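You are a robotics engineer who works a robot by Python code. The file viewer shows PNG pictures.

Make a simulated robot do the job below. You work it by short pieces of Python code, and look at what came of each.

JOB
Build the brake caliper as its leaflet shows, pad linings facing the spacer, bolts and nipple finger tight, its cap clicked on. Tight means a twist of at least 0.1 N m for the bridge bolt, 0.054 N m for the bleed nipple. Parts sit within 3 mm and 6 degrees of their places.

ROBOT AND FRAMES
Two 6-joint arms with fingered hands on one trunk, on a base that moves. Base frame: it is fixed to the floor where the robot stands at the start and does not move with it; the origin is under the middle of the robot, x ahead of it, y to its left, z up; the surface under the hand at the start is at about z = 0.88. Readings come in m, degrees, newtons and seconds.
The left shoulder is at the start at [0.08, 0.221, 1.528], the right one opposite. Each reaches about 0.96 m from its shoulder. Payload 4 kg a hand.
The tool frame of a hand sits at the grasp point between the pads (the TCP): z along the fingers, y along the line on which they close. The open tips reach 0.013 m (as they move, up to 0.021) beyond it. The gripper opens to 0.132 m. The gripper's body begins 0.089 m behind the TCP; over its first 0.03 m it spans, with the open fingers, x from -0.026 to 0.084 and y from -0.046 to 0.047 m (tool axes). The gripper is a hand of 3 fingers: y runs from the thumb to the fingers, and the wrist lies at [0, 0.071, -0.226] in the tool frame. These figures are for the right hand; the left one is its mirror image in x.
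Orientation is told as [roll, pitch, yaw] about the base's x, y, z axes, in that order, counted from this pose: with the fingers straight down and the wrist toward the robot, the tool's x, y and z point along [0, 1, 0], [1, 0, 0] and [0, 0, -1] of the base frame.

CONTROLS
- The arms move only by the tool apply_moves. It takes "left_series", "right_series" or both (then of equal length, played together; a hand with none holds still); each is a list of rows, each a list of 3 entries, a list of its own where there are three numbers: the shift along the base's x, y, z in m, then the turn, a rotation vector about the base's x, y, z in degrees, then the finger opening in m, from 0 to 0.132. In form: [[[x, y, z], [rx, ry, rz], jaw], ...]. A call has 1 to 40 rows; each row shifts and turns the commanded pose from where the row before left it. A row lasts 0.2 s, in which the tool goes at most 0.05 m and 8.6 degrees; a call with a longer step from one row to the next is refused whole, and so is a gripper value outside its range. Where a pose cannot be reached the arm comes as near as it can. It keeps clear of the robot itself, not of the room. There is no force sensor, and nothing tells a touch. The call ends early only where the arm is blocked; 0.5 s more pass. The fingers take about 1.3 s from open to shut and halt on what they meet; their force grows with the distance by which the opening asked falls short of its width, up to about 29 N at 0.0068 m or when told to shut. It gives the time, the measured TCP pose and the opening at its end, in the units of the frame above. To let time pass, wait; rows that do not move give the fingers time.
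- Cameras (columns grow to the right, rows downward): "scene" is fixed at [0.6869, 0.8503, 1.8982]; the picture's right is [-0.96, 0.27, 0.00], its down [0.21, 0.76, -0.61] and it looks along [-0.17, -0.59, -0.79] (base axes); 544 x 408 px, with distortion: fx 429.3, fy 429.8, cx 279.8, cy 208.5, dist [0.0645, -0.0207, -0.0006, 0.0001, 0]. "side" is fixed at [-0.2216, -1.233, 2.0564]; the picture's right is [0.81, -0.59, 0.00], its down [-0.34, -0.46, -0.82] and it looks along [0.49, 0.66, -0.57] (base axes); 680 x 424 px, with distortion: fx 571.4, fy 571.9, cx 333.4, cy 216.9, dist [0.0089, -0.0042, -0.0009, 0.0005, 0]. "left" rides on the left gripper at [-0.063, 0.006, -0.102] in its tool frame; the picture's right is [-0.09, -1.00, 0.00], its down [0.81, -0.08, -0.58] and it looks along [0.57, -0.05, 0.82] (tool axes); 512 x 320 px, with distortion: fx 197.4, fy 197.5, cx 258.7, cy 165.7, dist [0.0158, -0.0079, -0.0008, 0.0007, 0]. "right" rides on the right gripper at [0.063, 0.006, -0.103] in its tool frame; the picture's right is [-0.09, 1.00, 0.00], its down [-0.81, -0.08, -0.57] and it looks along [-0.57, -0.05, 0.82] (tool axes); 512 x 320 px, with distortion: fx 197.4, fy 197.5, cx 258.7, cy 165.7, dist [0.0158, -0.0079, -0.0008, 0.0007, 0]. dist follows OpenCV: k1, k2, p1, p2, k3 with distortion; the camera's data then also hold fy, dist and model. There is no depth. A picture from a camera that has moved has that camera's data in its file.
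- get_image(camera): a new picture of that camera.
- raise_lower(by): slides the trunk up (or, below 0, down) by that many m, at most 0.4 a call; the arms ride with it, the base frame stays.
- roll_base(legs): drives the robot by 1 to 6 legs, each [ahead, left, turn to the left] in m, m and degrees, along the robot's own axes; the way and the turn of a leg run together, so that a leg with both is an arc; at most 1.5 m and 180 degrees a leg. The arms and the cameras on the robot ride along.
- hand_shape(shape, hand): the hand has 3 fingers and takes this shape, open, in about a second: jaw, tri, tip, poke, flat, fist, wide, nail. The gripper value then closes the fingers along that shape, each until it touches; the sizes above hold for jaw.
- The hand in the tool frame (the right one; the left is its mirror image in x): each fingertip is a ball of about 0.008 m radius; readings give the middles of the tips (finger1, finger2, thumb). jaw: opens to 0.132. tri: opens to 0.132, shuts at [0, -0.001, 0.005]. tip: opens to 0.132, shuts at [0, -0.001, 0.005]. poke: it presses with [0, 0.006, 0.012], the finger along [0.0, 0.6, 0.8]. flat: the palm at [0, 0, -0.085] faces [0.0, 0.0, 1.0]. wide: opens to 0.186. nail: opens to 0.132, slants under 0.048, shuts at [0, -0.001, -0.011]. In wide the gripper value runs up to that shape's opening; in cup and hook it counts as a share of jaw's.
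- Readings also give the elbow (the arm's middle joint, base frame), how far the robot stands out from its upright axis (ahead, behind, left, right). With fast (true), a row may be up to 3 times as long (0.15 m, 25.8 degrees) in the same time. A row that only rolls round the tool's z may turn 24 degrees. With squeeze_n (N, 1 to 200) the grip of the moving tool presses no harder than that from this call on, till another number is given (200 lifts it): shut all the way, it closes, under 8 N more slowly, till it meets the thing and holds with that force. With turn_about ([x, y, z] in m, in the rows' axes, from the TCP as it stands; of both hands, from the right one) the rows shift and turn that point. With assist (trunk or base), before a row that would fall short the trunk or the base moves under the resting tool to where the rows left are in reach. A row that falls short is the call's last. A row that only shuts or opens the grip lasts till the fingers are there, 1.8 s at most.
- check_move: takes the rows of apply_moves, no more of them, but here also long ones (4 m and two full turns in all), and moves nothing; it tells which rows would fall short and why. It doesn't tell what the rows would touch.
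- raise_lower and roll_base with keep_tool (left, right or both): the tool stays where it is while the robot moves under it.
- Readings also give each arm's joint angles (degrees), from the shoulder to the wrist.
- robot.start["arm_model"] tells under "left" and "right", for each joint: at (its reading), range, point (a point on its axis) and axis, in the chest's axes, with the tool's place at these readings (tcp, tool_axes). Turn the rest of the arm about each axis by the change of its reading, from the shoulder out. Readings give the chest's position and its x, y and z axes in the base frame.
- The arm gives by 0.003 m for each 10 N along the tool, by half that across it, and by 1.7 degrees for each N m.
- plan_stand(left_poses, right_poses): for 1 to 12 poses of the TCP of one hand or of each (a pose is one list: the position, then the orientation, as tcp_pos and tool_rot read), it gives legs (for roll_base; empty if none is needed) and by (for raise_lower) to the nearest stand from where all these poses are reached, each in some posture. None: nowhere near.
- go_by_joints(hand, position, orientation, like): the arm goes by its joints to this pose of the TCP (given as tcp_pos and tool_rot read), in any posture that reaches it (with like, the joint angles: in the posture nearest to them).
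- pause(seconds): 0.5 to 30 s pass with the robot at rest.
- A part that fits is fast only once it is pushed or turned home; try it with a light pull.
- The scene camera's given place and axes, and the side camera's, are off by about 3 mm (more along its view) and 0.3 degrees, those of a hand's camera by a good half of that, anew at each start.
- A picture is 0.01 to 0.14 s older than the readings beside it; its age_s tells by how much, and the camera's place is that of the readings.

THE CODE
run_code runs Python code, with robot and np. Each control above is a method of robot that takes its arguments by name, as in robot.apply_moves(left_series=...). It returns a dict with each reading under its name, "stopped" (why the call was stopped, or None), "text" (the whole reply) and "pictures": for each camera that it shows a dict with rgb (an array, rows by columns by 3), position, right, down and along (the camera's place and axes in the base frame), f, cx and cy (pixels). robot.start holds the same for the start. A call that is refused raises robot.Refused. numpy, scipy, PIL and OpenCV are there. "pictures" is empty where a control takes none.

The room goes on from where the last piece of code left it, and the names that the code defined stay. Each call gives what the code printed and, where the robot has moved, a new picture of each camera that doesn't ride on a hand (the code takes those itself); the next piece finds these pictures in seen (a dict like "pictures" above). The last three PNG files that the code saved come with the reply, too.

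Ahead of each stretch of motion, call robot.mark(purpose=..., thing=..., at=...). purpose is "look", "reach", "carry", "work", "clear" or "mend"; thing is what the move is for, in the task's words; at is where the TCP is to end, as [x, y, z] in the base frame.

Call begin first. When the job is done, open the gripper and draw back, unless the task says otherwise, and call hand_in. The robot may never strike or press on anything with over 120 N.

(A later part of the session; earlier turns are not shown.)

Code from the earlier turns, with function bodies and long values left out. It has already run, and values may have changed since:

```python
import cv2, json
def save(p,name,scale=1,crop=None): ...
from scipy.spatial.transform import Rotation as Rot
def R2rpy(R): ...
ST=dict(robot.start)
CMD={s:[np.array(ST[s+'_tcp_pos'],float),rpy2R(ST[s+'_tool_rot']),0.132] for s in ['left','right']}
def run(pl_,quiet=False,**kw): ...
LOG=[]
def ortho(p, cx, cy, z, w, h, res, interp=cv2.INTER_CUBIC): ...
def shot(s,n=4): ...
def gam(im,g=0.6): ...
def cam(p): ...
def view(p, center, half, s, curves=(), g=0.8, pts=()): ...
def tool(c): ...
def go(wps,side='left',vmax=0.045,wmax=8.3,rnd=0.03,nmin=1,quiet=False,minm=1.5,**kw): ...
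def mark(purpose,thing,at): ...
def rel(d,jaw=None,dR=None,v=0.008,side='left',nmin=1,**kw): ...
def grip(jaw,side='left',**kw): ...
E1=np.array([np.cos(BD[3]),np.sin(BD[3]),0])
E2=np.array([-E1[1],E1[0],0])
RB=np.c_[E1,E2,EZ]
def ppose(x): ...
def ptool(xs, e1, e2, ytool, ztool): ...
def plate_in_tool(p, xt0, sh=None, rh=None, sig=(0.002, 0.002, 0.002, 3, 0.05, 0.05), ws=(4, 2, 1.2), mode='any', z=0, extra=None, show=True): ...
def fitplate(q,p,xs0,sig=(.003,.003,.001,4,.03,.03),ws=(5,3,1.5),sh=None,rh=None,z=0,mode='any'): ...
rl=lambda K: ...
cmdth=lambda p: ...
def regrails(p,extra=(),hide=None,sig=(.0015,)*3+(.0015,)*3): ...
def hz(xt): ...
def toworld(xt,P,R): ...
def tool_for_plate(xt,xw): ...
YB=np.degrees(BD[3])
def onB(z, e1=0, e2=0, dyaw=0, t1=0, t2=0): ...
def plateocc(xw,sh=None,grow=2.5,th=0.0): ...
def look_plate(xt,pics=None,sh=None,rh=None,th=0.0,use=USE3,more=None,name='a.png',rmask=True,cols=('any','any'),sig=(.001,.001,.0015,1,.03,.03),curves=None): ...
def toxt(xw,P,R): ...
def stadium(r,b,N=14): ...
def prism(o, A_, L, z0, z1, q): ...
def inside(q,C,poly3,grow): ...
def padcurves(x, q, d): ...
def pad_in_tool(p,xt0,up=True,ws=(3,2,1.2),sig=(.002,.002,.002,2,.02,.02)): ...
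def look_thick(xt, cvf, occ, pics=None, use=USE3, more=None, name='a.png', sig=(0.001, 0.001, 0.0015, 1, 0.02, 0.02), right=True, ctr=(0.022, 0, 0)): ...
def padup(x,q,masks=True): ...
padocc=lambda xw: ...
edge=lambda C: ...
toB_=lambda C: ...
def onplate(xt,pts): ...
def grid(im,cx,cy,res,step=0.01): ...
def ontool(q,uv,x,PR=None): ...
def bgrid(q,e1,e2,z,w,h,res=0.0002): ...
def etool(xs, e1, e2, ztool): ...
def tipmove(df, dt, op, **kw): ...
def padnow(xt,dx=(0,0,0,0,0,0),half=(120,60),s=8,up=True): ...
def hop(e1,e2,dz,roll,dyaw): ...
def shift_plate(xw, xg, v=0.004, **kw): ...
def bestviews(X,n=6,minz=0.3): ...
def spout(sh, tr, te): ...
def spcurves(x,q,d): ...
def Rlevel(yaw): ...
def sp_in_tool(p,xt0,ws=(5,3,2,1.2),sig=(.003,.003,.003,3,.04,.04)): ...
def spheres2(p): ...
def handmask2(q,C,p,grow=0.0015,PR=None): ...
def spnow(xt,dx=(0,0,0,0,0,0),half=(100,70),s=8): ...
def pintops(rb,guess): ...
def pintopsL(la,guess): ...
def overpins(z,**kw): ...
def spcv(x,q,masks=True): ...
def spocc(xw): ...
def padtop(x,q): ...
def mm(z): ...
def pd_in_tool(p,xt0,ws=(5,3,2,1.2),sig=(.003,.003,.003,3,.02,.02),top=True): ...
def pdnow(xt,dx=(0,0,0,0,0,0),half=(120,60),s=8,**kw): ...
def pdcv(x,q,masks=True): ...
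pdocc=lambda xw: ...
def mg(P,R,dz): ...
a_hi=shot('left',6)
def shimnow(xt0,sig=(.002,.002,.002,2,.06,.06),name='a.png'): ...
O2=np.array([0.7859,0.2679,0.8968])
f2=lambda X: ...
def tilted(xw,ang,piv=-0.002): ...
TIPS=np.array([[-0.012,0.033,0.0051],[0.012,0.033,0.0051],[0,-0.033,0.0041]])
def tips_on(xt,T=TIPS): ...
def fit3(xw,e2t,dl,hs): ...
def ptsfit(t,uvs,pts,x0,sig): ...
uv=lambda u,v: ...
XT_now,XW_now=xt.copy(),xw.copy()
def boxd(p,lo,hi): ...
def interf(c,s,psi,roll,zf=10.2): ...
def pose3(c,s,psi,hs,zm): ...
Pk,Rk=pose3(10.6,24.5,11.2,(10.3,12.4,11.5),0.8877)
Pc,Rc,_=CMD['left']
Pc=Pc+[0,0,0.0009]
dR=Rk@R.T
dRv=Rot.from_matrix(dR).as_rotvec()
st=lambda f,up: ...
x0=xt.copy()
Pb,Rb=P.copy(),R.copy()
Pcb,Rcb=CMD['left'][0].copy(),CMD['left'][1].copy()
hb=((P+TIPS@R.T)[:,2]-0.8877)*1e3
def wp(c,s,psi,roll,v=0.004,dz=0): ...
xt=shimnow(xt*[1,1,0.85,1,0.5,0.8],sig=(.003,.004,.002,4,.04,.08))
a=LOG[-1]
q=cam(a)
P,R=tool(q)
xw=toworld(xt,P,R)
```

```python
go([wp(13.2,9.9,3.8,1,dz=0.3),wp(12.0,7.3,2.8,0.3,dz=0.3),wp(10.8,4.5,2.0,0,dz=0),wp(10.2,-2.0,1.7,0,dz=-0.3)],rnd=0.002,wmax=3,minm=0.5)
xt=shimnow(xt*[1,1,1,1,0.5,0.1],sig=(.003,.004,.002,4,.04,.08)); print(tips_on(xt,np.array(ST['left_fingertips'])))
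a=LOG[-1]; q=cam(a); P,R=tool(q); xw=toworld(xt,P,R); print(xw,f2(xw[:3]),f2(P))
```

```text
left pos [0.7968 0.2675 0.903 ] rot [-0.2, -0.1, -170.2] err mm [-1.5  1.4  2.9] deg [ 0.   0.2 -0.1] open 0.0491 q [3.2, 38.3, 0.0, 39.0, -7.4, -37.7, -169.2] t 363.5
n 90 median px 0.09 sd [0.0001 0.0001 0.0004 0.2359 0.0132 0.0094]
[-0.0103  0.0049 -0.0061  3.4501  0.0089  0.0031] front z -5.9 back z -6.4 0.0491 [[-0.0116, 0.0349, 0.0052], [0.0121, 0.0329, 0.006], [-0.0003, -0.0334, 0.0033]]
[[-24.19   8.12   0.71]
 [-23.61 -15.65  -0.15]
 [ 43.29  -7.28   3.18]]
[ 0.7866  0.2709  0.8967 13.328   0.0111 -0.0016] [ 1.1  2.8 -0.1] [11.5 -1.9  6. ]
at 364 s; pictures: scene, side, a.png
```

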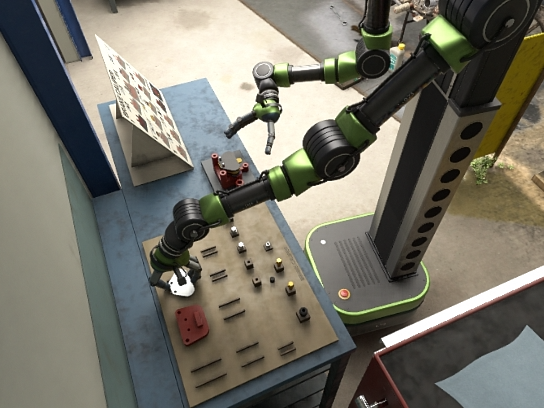

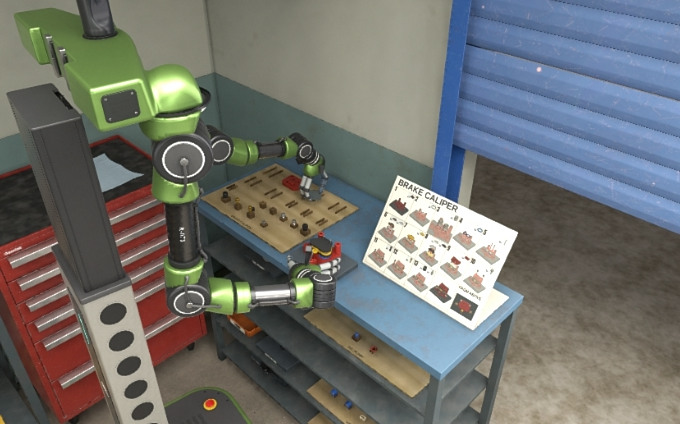

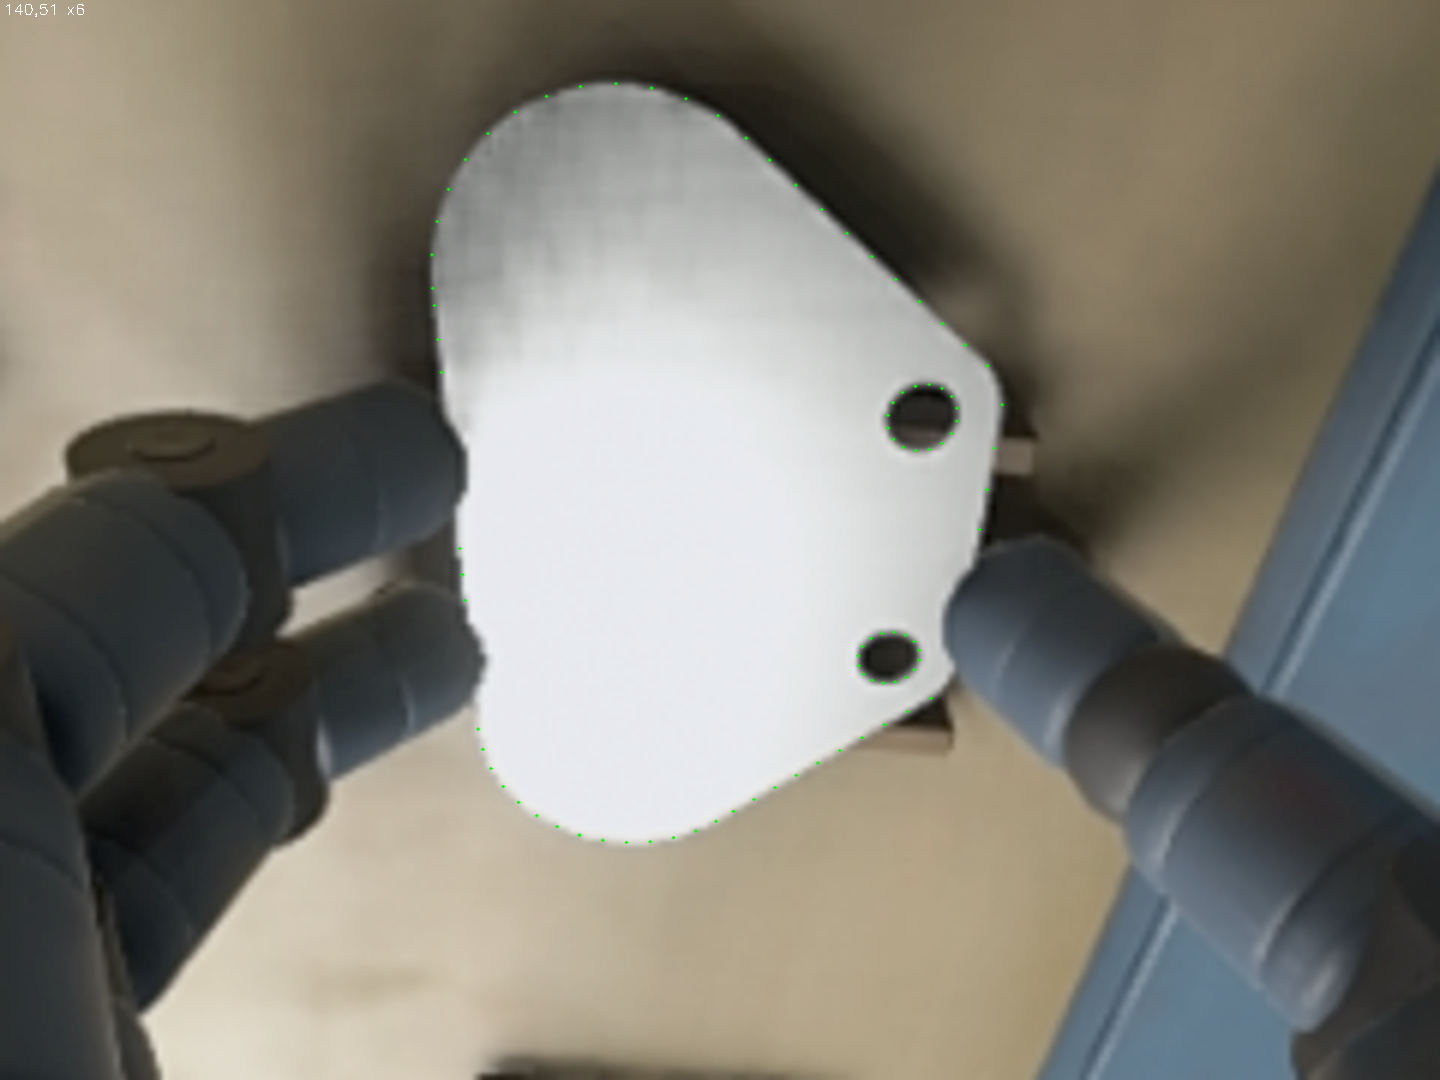

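```python
for i,x0 in ((138,[-0.0098,0,-0.0055,0,0,0]),(139,[-0.0098,0,-0.0055,0,0,0]),(140,[-0.006,0,-0.007,0,0.13,0]),(143,[-0.006,0,-0.008,0,0.17,0]),(149,[-0.006,0,-0.008,0,0.17,0])):
    x,t=plate_in_tool(LOG[i],np.array(x0),sig=(.003,.003,.003,3,.05,.05),ws=(8,5,3,2,1.2)); o,A_=ppose(x)
    print(i,x,'front %.1f back %.1f'%((o+A_@[-0.0175,0,0])[2]*1e3,(o+A_@[0.0365,0,0])[2]*1e3),tips_on(x,np.array(LOG[i]['tips'])).tolist())
```

```text
n 104 median px 0.12 sd [0.0001 0.0001 0.0004 0.2387 0.0142 0.0099]
138 [-0.0081  0.0019 -0.006  -0.6633  0.0093 -0.003 ] front -5.8 back -6.3 [[-32.77, 9.1, 0.36], [-32.8, -13.81, 0.12], [50.24, -1.44, 2.26]]
n 91 median px 0.11 sd [0.0001 0.0002 0.0005 0.2465 0.0139 0.0105]
139 [-0.0101  0.0017 -0.006  -0.9537  0.0146 -0.0037] front -5.7 back -6.5 [[-23.47, 9.88, 0.4], [-24.56, -14.04, 0.07], [44.6, -0.88, 2.83]]
n 81 median px 0.12 sd [0.0001 0.0002 0.0007 0.3639 0.0181 0.0156]
140 [-0.0045  0.0018 -0.0087 -1.0733  0.1698  0.0527] front -5.8 back -14.8 [[-24.23, 9.16, 0.5], [-24.4, -13.68, -1.4], [31.96, -1.95, 10.7]]
n 81 median px 0.14 sd [0.0001 0.0002 0.0008 0.3482 0.0202 0.0165]
143 [-0.0056  0.0015 -0.0085 -0.3497  0.1815  0.0654] front -5.4 back -15.0 [[-24.02, 10.55, -0.8], [-23.46, -13.03, -1.83], [32.25, -1.68, 10.76]]
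n 78 median px 0.10 sd [0.0001 0.0002 0.0007 0.3193 0.0186 0.0153]
149 [-0.0057  0.0015 -0.0087 -0.7541  0.1676  0.0908] front -5.8 back -14.7 [[-24.02, 10.34, 0.01], [-23.29, -13.2, -1.62], [32.5, -1.71, 10.49]]
at 364 s; pictures: none, as the robot has not moved
```

```python
rel(-0.0032*E2-0.0005*E1,v=0.004)
xw2=xw.copy(); xw2[:3]+=-0.0032*E2-0.0005*E1; P1=P-0.0032*E2-0.0005*E1
Pk,Rk=pose3(0,0,0,(9.5,9.5,11.3),0.8877)   # only for its tilt
o,A_=ppose(np.r_[xw2[:4],0,0]); Rk=Rot.from_euler('z',xw2[3]-YB,degrees=True).as_matrix()@Rk
Pk=np.r_[(o+A_@[0.0098,0,0])[:2],Pk[2]]; print((Pk-P1)*1e3,R2rpy(Rk))
Pc,Rc,_=CMD['left']; dRv=Rot.from_matrix(Rk@R.T).as_rotvec()
st=lambda f,up: [Pc+(Pk-P1)*f+[0,0,up],Rot.from_rotvec(dRv*f).as_matrix()@Rc,0.063]
run({'left':[st(0,0.0003),st(0,0.0006),st(0.15,0.001),st(0.55,0.001),st(0.9,0.0007),st(1,0)]})
xt=shimnow(toxt(xw2,Pk,Rk),sig=(.003,.003,.001,3,.02,.02)); print(tips_on(xt))
a=LOG[-1]; q=cam(a); P,R=tool(q); xw=toworld(xt,P,R); print(xw,f2(xw[:3]),f2(P))
```

```text
left pos [0.7967 0.2623 0.9033] rot [-0.1, -0.2, -170.2] err mm [-1.5 -0.5  3.2] deg [-0.1  0.2 -0.1] open 0.0494 q [2.9, 38.1, 0.0, 39.3, -7.6, -37.9, -168.8] t 364.1
[-1.4498  5.4095 -0.0833] [   0.        0.6942 -166.672 ]
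left pos [0.7958 0.2699 0.903 ] rot [0.3, 0.6, -166.9] err mm [-1.   1.7  2.9] deg [-0.1  0.2 -0.2] open 0.0632 q [3.2, 37.1, 0.0, 41.0, -10.1, -38.1, -164.3] t 366.4
n 104 median px 0.08 sd [0.0001 0.0002 0.0004 0.2462 0.0116 0.0085]
[-0.0103  0.0001 -0.0062  0.1196  0.0199 -0.0079] front z -5.8 back z -6.9 0.0632 [[-0.0126, 0.0391, 0.0048], [0.0119, 0.0396, 0.0051], [-0.0003, -0.0416, 0.0047]]
[[-22.69  11.94   0.55]
 [-22.74 -12.06   0.74]
 [ 43.25  -0.18   2.95]]
[ 0.7856  0.2674  0.8954 13.1468  0.0068 -0.0011] [-0.4 -0.4 -1.4] [9.8 0.3 4.9]
at 366 s; pictures: scene, side, a.png
```

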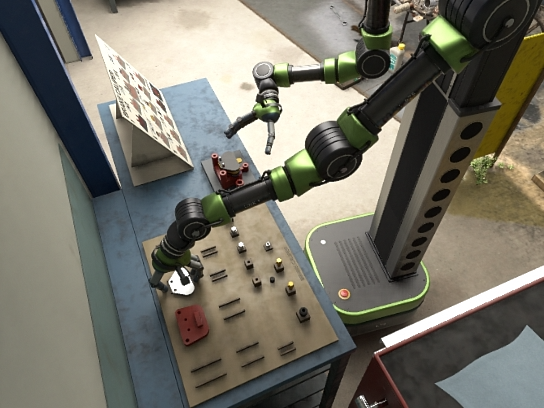

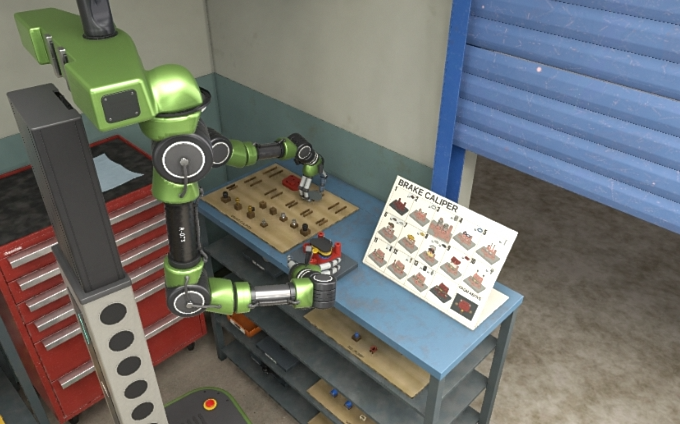

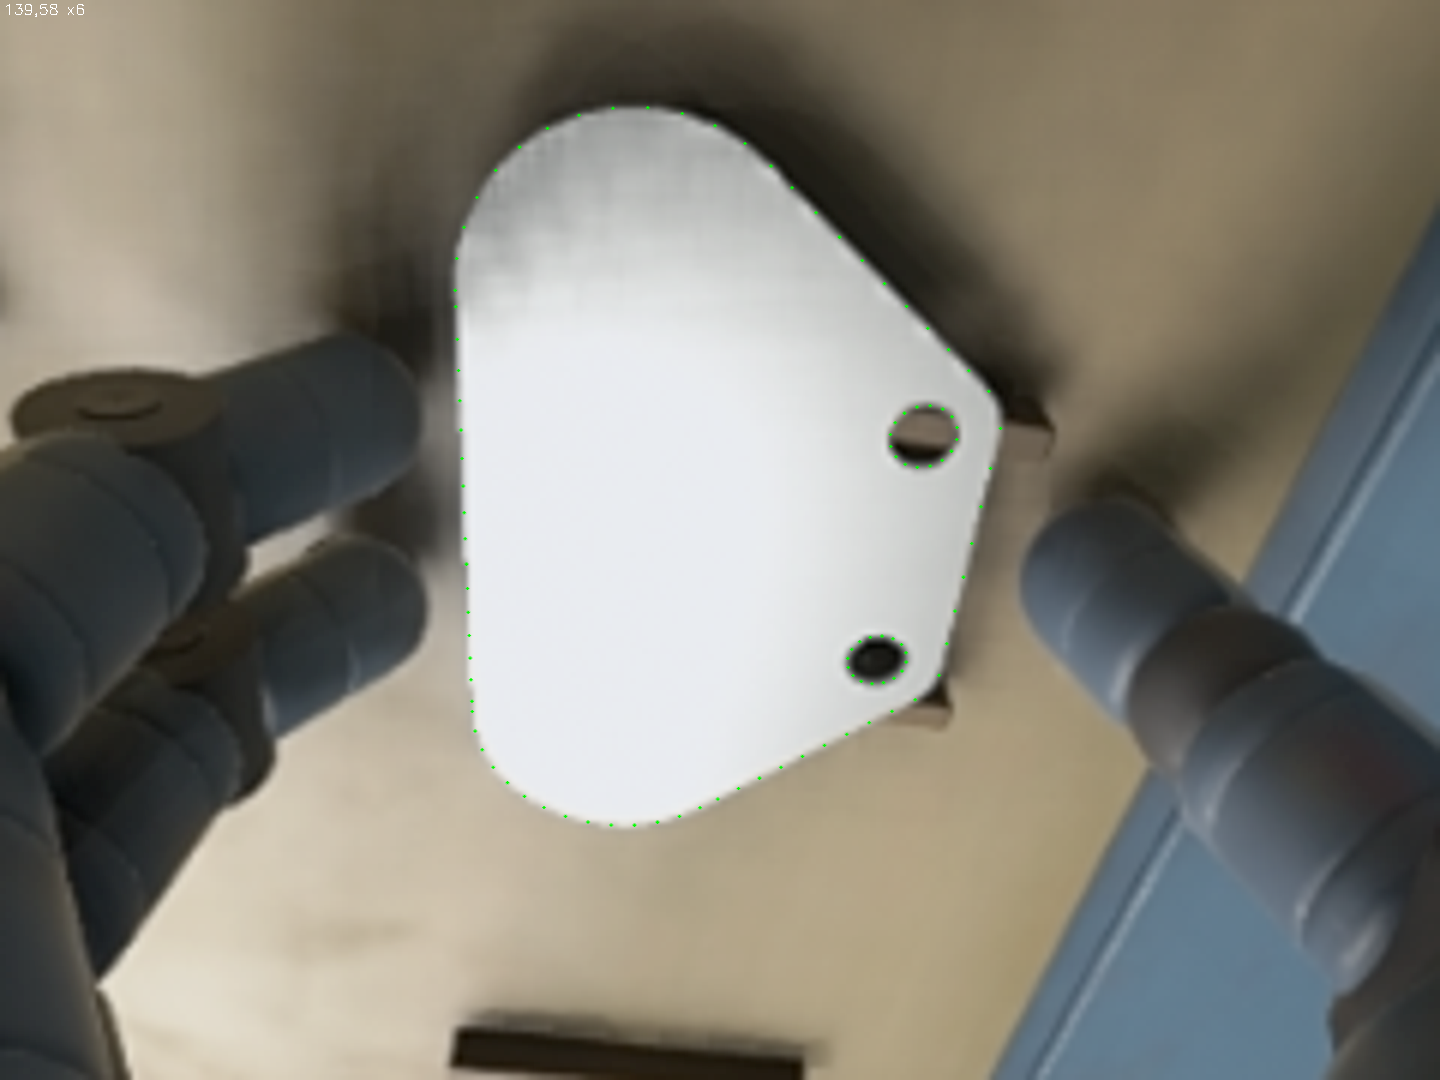

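```python
mark('carry','second shim',ptool(onB(0.032),0.006,0,0,0.009)[0])
grip(0.0,squeeze_n=4)
xt=shimnow(xt,sig=(.002,.002,.001,2,.02,.02),name='b.png'); print(tips_on(xt,np.array(ST['left_fingertips'])))
Pc,Rc,_=CMD['left']
run({'left':[[Pc+[0,0,z],Rc,0.0] for z in (0.002,0.005,0.0065,0.0065,0.0065,0.0065)]})
x0=np.array([-0.0056,xt[1],-0.008,xt[3],0.14,0.01])
xt=shimnow(x0,sig=(.003,.002,.003,2,.06,.05)); print(tips_on(xt,np.array(ST['left_fingertips'])))
```

```text
opening 0.0495 [[-0.0121, 0.0343, 0.0051], [0.0114, 0.0343, 0.0044], [-0.0004, -0.0317, 0.003]] [0.796, 0.2694, 0.9014] t 367.9
n 90 median px 0.11 sd [0.0001 0.0002 0.0005 0.261  0.0122 0.0094]
[-0.011  -0.0007 -0.006   0.0844  0.0199 -0.0045] front z -5.7 back z -6.7 0.0495 [[-0.0121, 0.0343, 0.0051], [0.0114, 0.0343, 0.0044], [-0.0004, -0.0317, 0.003]]
[[-23.32  12.87   0.38]
 [-23.36 -10.63   1.18]
 [ 42.61   1.08   3.84]]
left pos [0.7958 0.2693 0.9079] rot [0.3, 0.7, -166.9] err mm [-1.   1.1  1.3] deg [-0.1  0.1 -0.2] open 0.0394 q [3.2, 36.5, 0.0, 42.9, -9.9, -39.4, -164.7] t 369.7
n 77 median px 0.09 sd [0.0001 0.0002 0.0006 0.3033 0.0147 0.0112]
[-0.0061 -0.0004 -0.0085 -0.1225  0.1235 -0.0176] front z -6.3 back z -13.0 0.0394 [[-0.0114, 0.0289, 0.0055], [0.0123, 0.0288, 0.0053], [0.0, -0.0255, 0.0035]]
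[[-22.97  11.75  -0.03]
 [-22.85 -11.94   0.6 ]
 [ 30.79   0.62   8.82]]
at 370 s; pictures: scene, side, b.png, a.png
```

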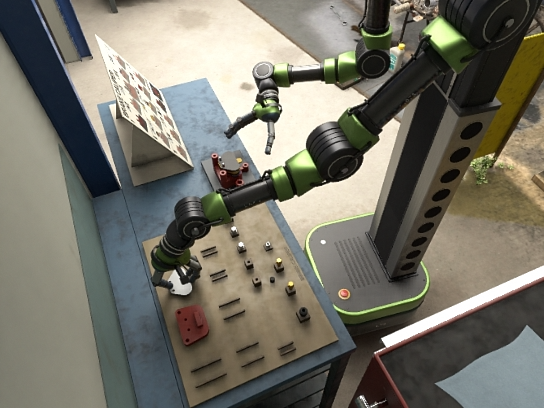

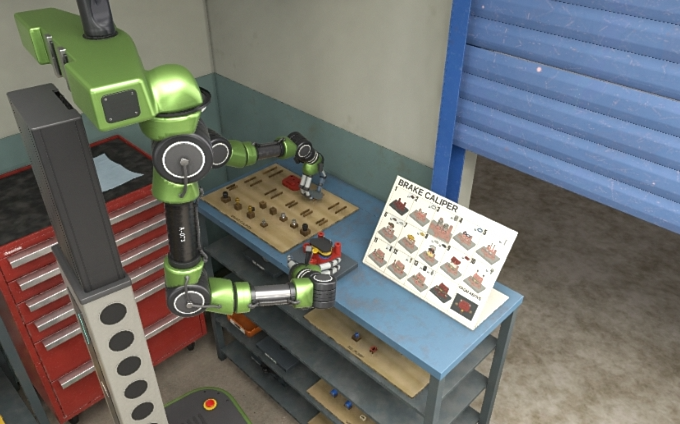

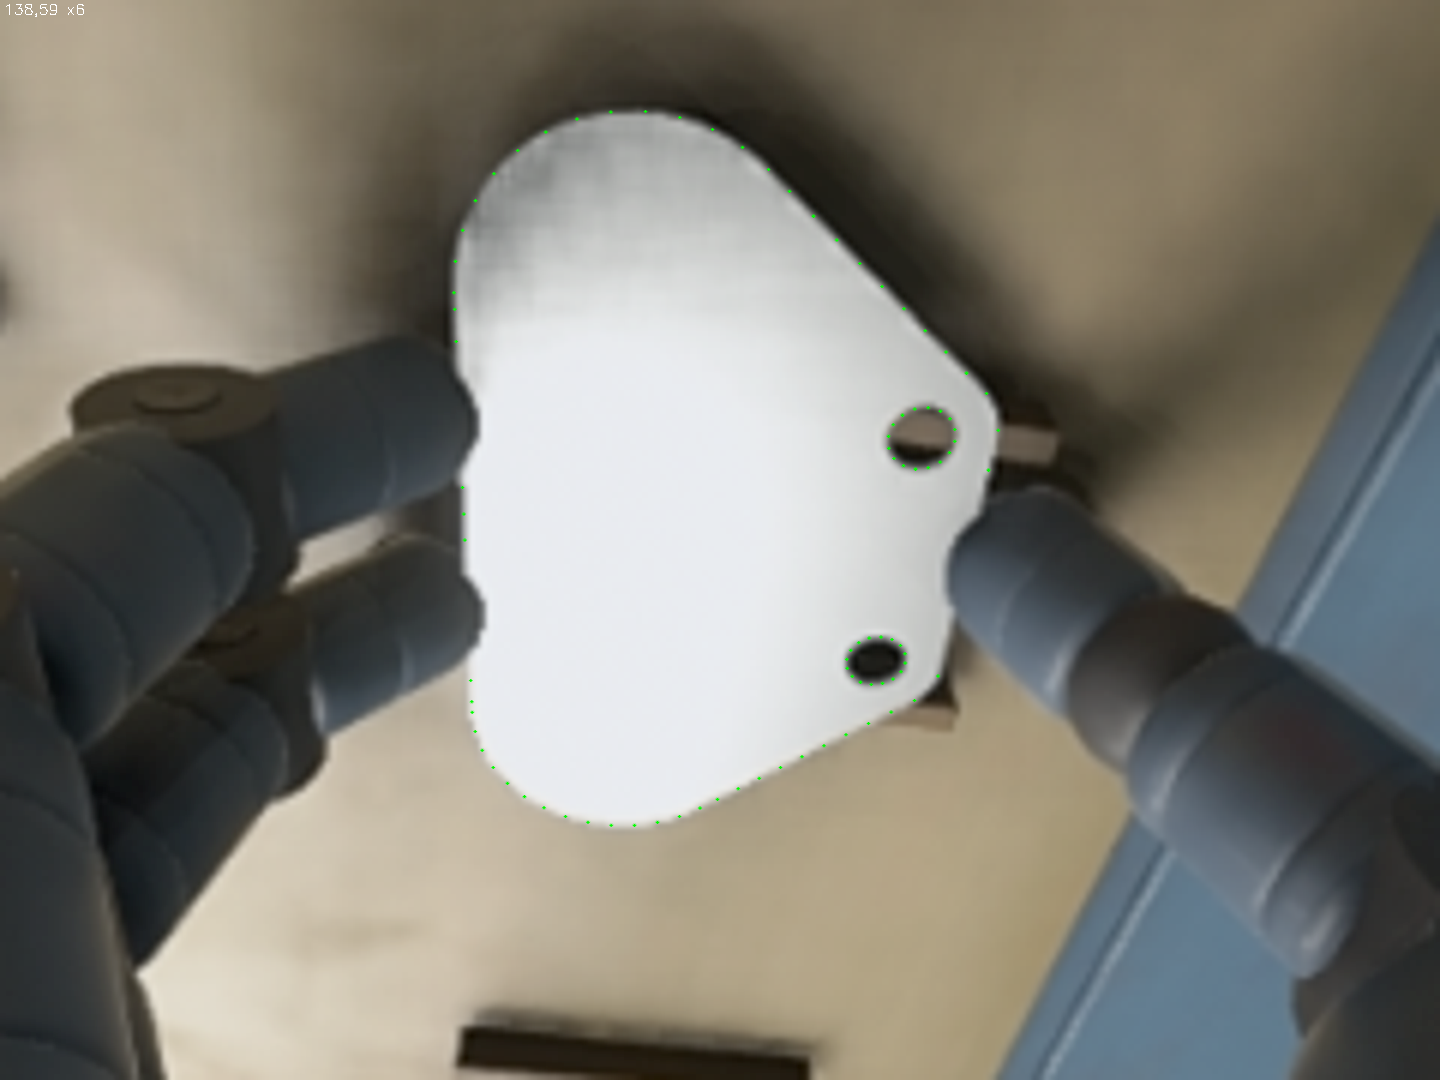

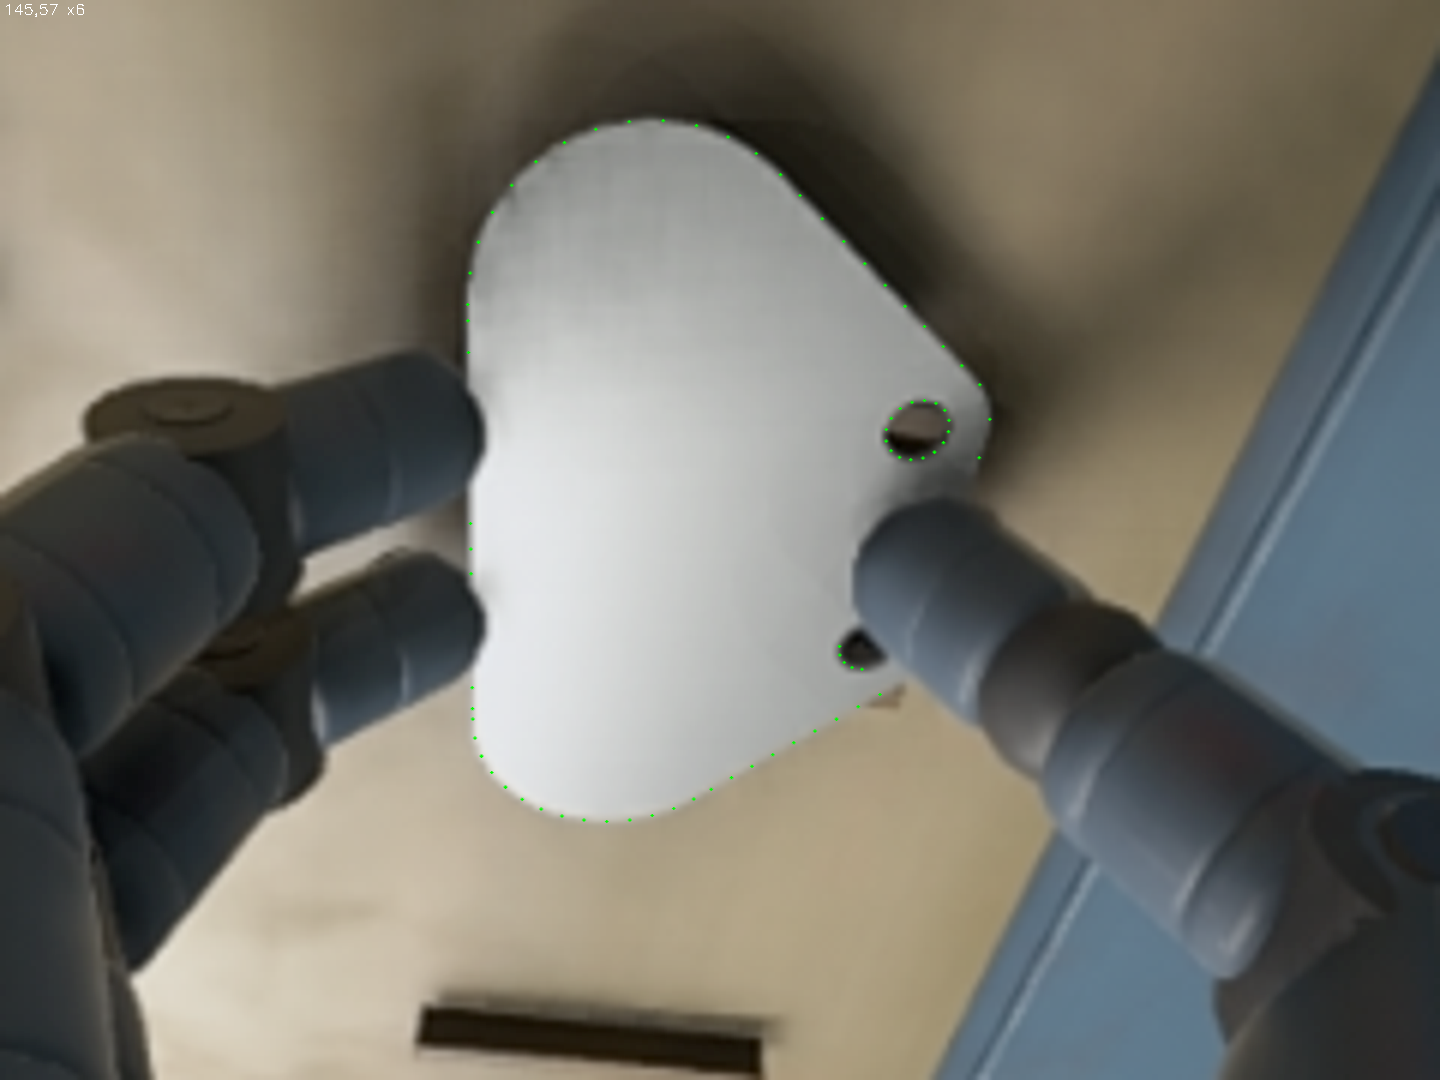

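```python
xS1=xt.copy()
rel([0,0,0.010],v=0.002)
xt=shimnow(xt+[0,0,-0.0005,0,0.02,0],sig=(.003,.002,.003,2,.06,.05)); print(tips_on(xt,np.array(ST['left_fingertips'])))
```

```text
left pos [0.7961 0.2697 0.9178] rot [0.1, 0.7, -166.8] err mm [-0.7  1.5  1.2] deg [ 0.1  0.2 -0.1] open 0.0207 q [3.2, 35.8, 0.0, 45.9, -9.4, -41.6, -165.3] t 371.7
n 28 median px 0.26 sd [0.0003 0.0004 0.0019 1.1453 0.044  0.0291]
[ -0.0078   0.002   -0.007  -10.8822   0.3224  -0.0025] front z -1.7 back z -18.0 0.0207 [[-0.0119, 0.0203, 0.0046], [0.012, 0.0186, 0.0058], [0.0001, -0.0181, 0.0035]]
[[-14.17   7.5   -1.59]
 [ -7.91 -15.66  -2.16]
 [ 23.6    2.24  11.27]]
at 372 s; pictures: scene, side, a.png
```

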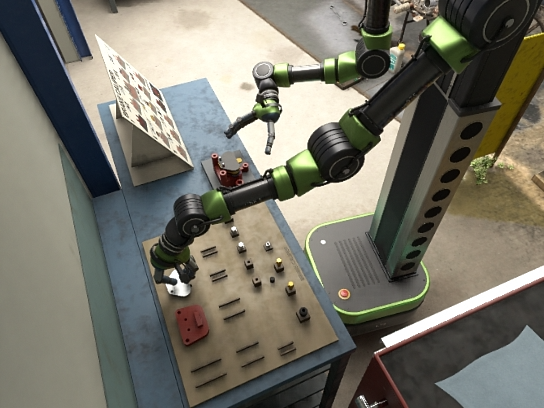

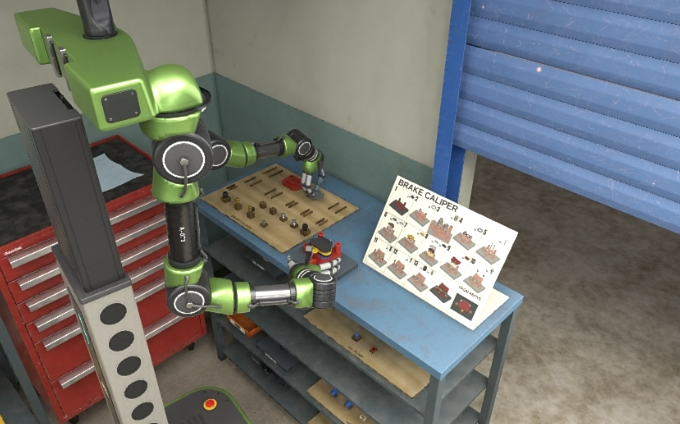

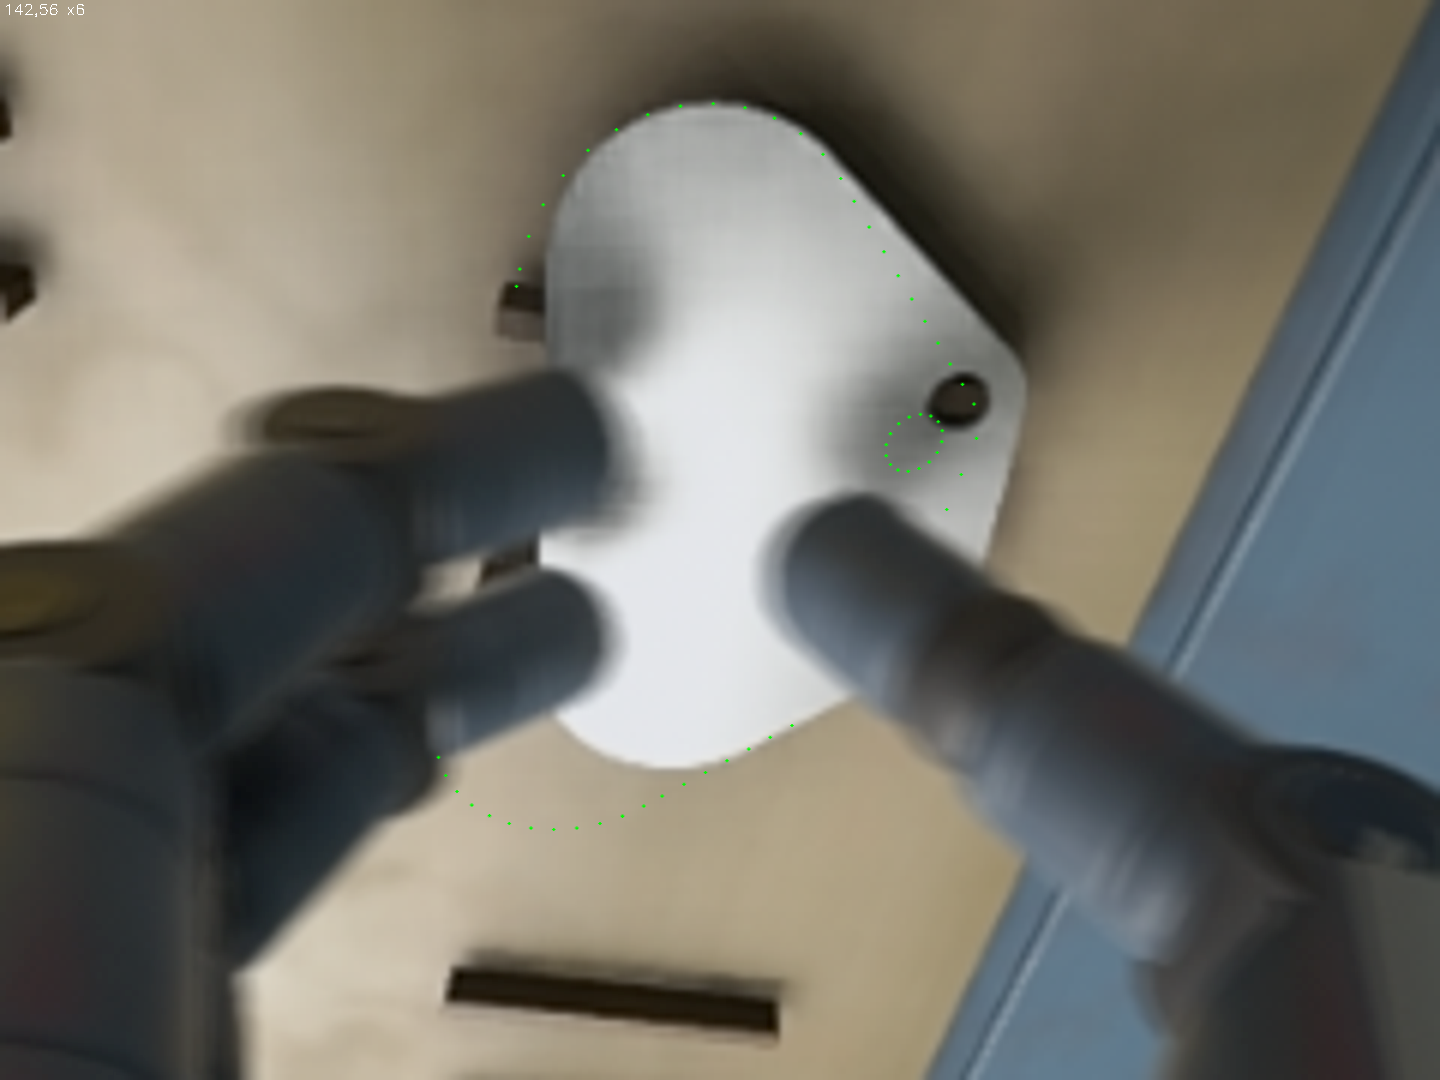

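```python
a=shot('left',8); q=cam(a); a['tips']=[[-0.012,0.009,0.005],[0.012,0.009,0.005],[0,-0.010,0.004]]; a['open']=0.002
x0=np.r_[O2+0.007*E1,13,0,0]
xn,F=fitplate(q,a,x0,sig=(.004,.004,.001,4,.01,.01),ws=(8,5,3,1.5)); print(xn,f2(xn[:3]))
ims=[]
for i in (27,25,72,LOG[-1]['i']):
    ims.append(cv2.putText(gam(ortho(cam(LOG[i]),0.78,0.37,0.8995,0.16,0.12,0.00025),0.8).copy(),str(i),(5,20),0,.7,(255,255,0),2))
ims.append(gam(ortho(cam(a_hi),0.78,0.37,0.8995,0.16,0.12,0.00025),0.8))
ib=[p['i'] for p in LOG[-14:] if abs(p['cmd'][0][1]-0.2924)<0.002][0]; print(ib)
ims.append(gam(ortho(cam(LOG[ib]),0.78,0.37,0.8995,0.16,0.12,0.00025),0.8))
save(np.vstack([np.hstack(ims[:3]),np.hstack(ims[3:])]),'a.png')
save(view(q,xn[:3]+[0.005,0,0],(120,90),5,[F],g=0.8),'b.png')
```

```text
n 58 median px 0.09 sd [0.0002 0.0002 0.0007 0.4257 0.0211 0.01  ]
[ 0.7951  0.2692  0.896  13.141   0.0055  0.0005] [ 9.3 -0.  -0.8]
266
at 372 s; pictures: a.png, b.png
```

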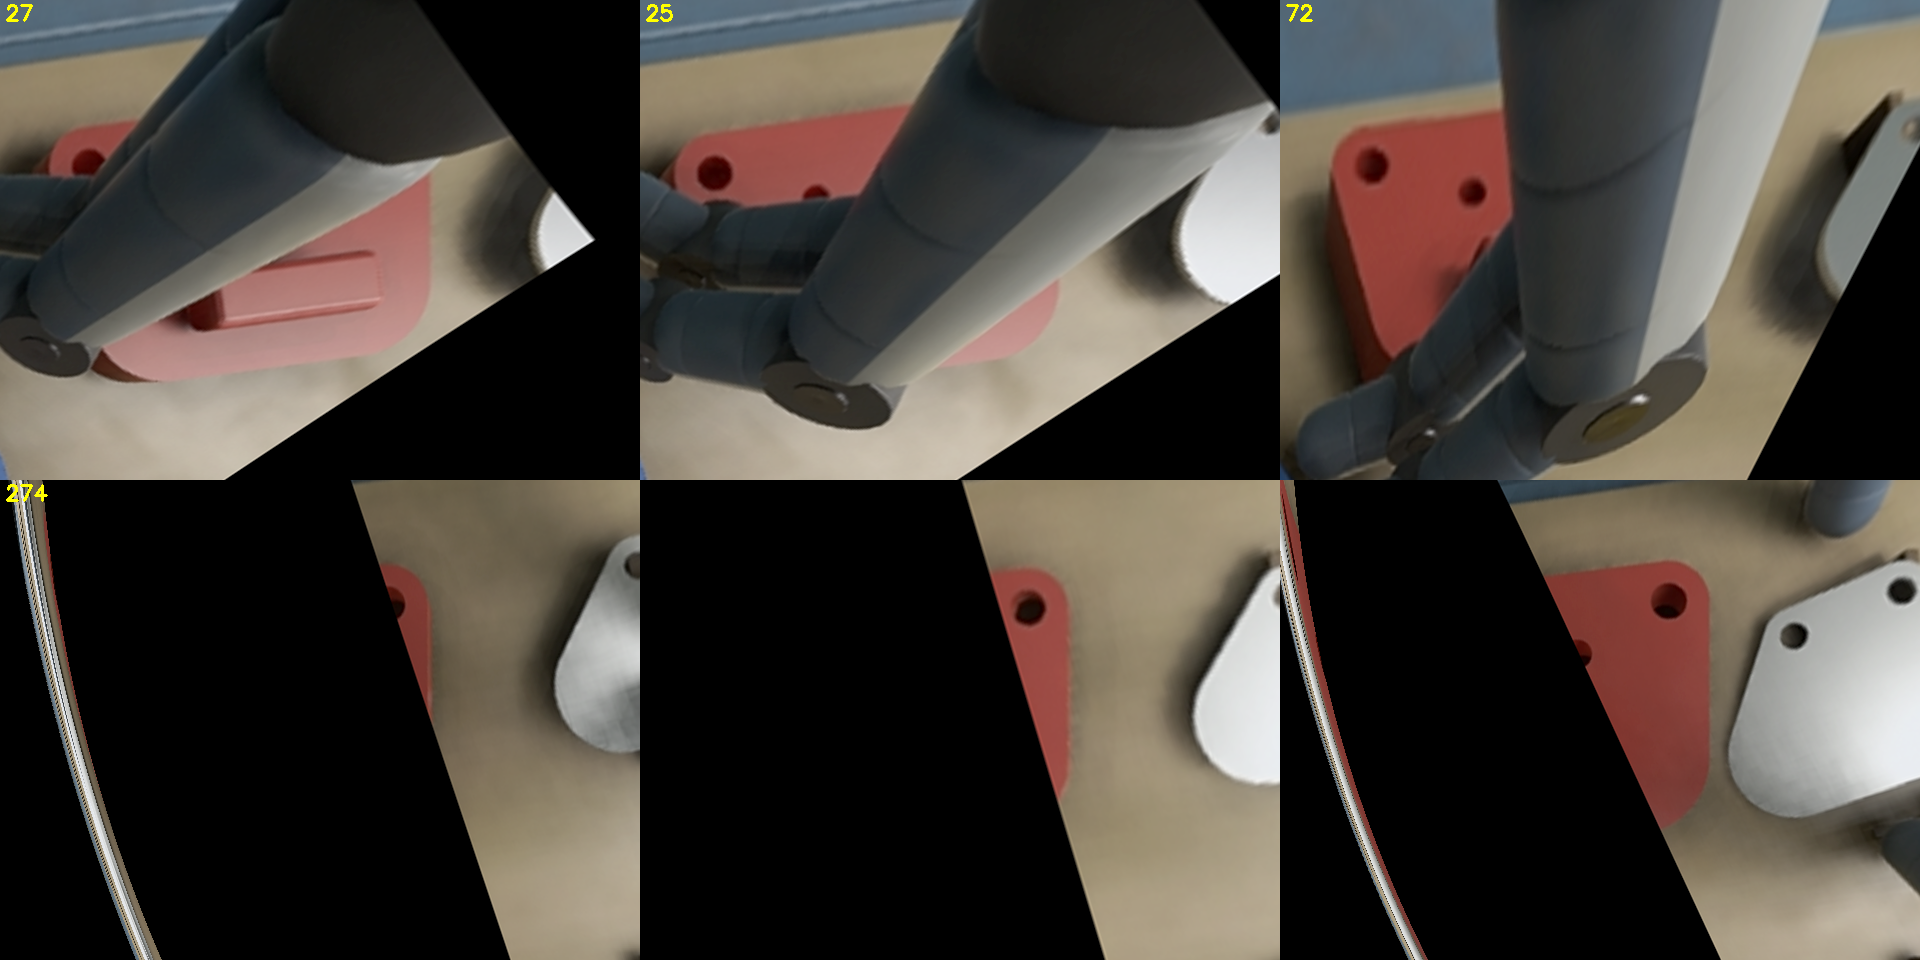

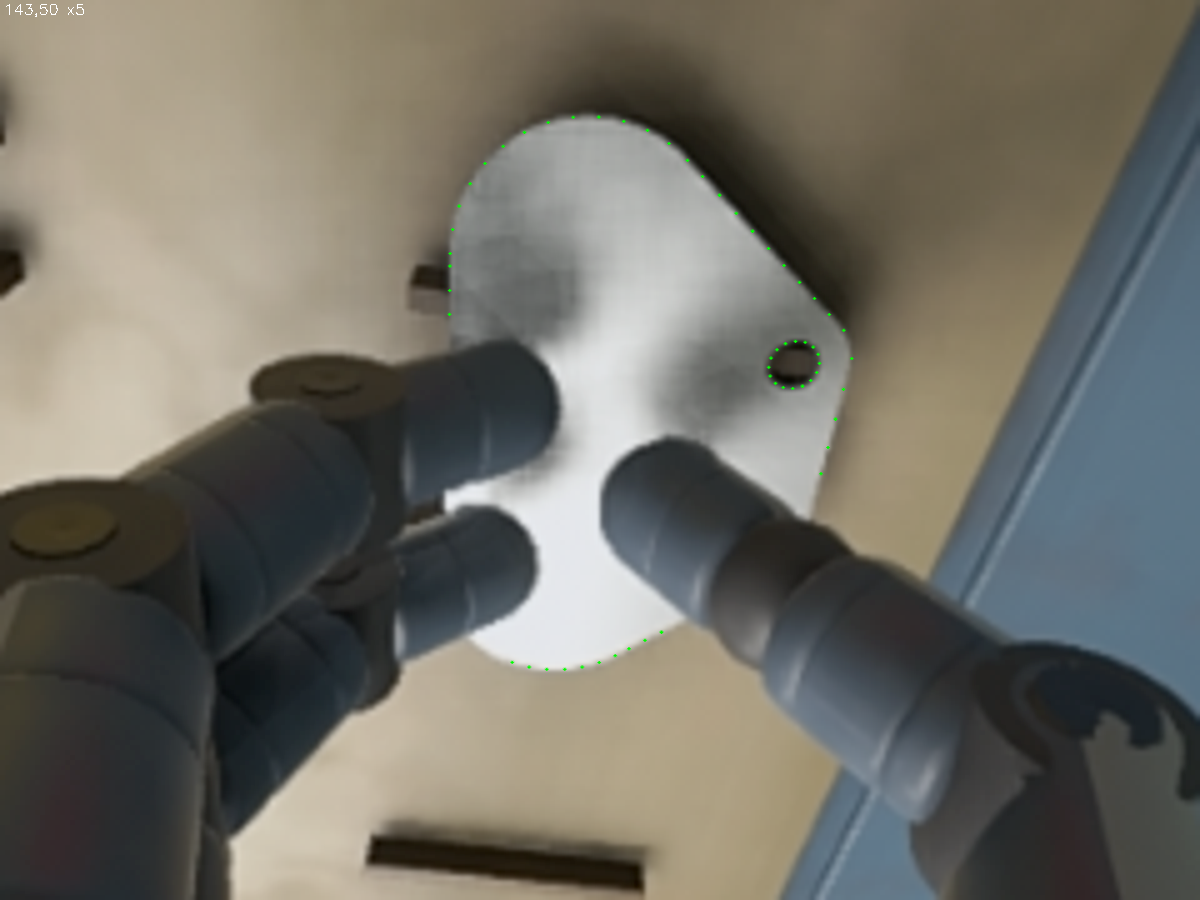

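```python
Pn,Rn=tool(q); Pc,Rc,_=CMD['left']; print(f2(Pn),Pc)
mark('mend','second shim',O2+RB@np.array([0.008,0.0545,0.013]))
R1=Rlevel(-166.7); P1=Pc+RB@np.array([0.0008,0.0,0]); P2=P1.copy(); P2[2]=0.9000
run({'left':[[P1,Rc,0.078],[P1,R1,0.078],[P1,R1,0.078],[P1-[0,0,0.001],R1,0.078],[P1-[0,0,0.006],R1,0.078],[P1-[0,0,0.012],R1,0.078],[P2+[0,0,0.0015],R1,0.078],[P2,R1,0.078]]})
xt=shimnow(toxt(xn,Pn+(P2-Pc),R1),sig=(.003,.003,.002,2,.01,.01)); print(tips_on(xt))
```

```text
[10.7  1.  21. ] [0.7968 0.2682 0.9166]
left pos [0.797  0.2699 0.9019] rot [0.0, -0.1, -166.8] err mm [-0.6  1.5  1.9] deg [-0.   0.1 -0.1] open 0.0786 q [3.2, 38.3, 0.0, 38.9, -10.4, -38.0, -164.0] t 374.9
n 104 median px 0.09 sd [0.0001 0.0002 0.0005 0.239  0.0103 0.0087]
[-0.0028 -0.001  -0.006  -0.3619  0.0047 -0.0016] front z -6.0 back z -6.2 0.0786 [[-0.0119, 0.0468, 0.0065], [0.0118, 0.0471, 0.0052], [-0.0009, -0.0474, 0.0049]]
[[-30.29  12.86   0.79]
 [-30.14 -11.14   0.82]
 [ 35.77   1.28   2.12]]
at 375 s; pictures: scene, side, a.png
```

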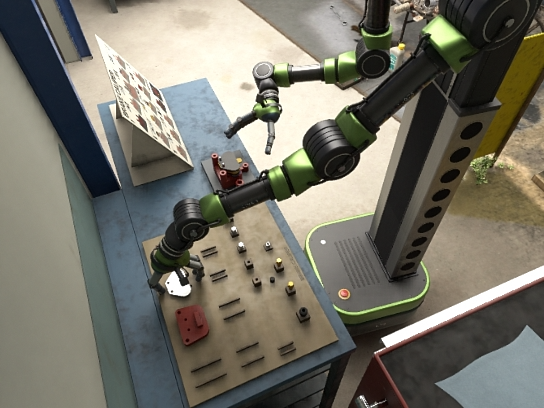

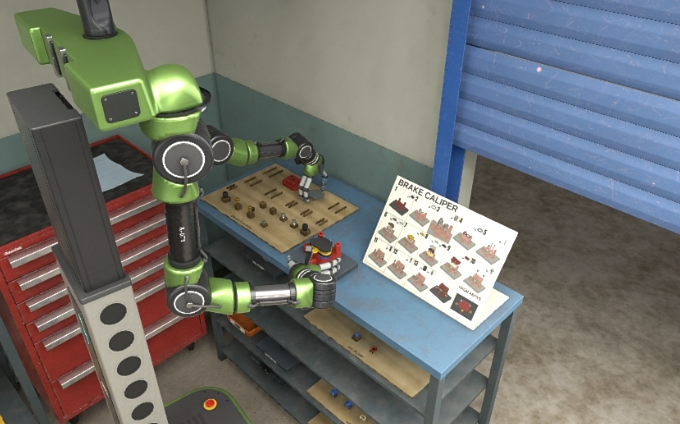

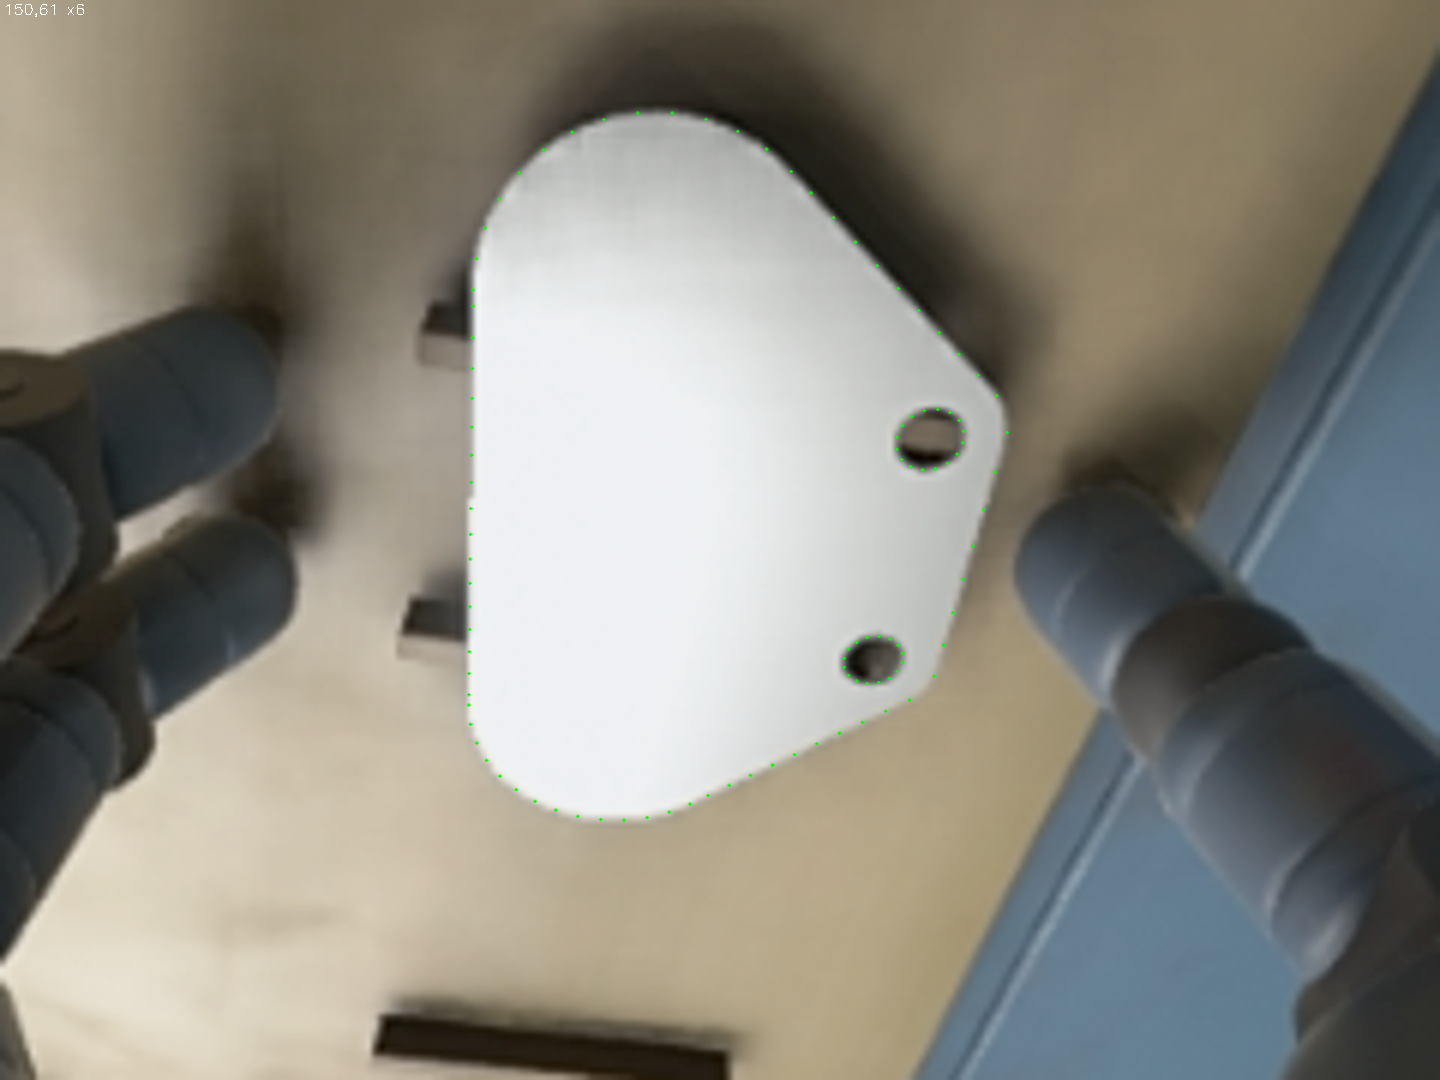

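```python
grip(0.0,squeeze_n=2)
x0=xt.copy(); x0[0]=-0.0098
xt=shimnow(x0,sig=(.003,.003,.001,3,.01,.01)); print(tips_on(xt,np.array(ST['left_fingertips'])))
a=LOG[-1]; q=cam(a); P,R=tool(q); xw=toworld(xt,P,R); print(xw,f2(xw[:3]),f2(P))
o,A_=ppose(xw)
```

```text
opening 0.0588 [[-0.012, 0.0382, 0.0051], [0.0115, 0.0366, 0.0046], [0.0, -0.0386, 0.0048]] [0.7974, 0.2697, 0.9019] t 375.9
n 104 median px 0.10 sd [0.0001 0.0002 0.0004 0.2332 0.0104 0.0085]
[-0.006  -0.0009 -0.0061  0.2118  0.0072  0.0005] front z -6.0 back z -6.3 0.0588 [[-0.012, 0.0382, 0.0051], [0.0115, 0.0366, 0.0046], [0.0, -0.0386, 0.0048]]
[[-32.18  13.04   0.76]
 [-30.67 -10.47   1.26]
 [ 44.57   0.76   1.61]]
[ 0.7913  0.2681  0.8966 13.3554  0.0064  0.0032] [ 5.3 -0.6 -0.2] [11.2  0.8  5.9]
at 376 s; pictures: scene, side, a.png
```

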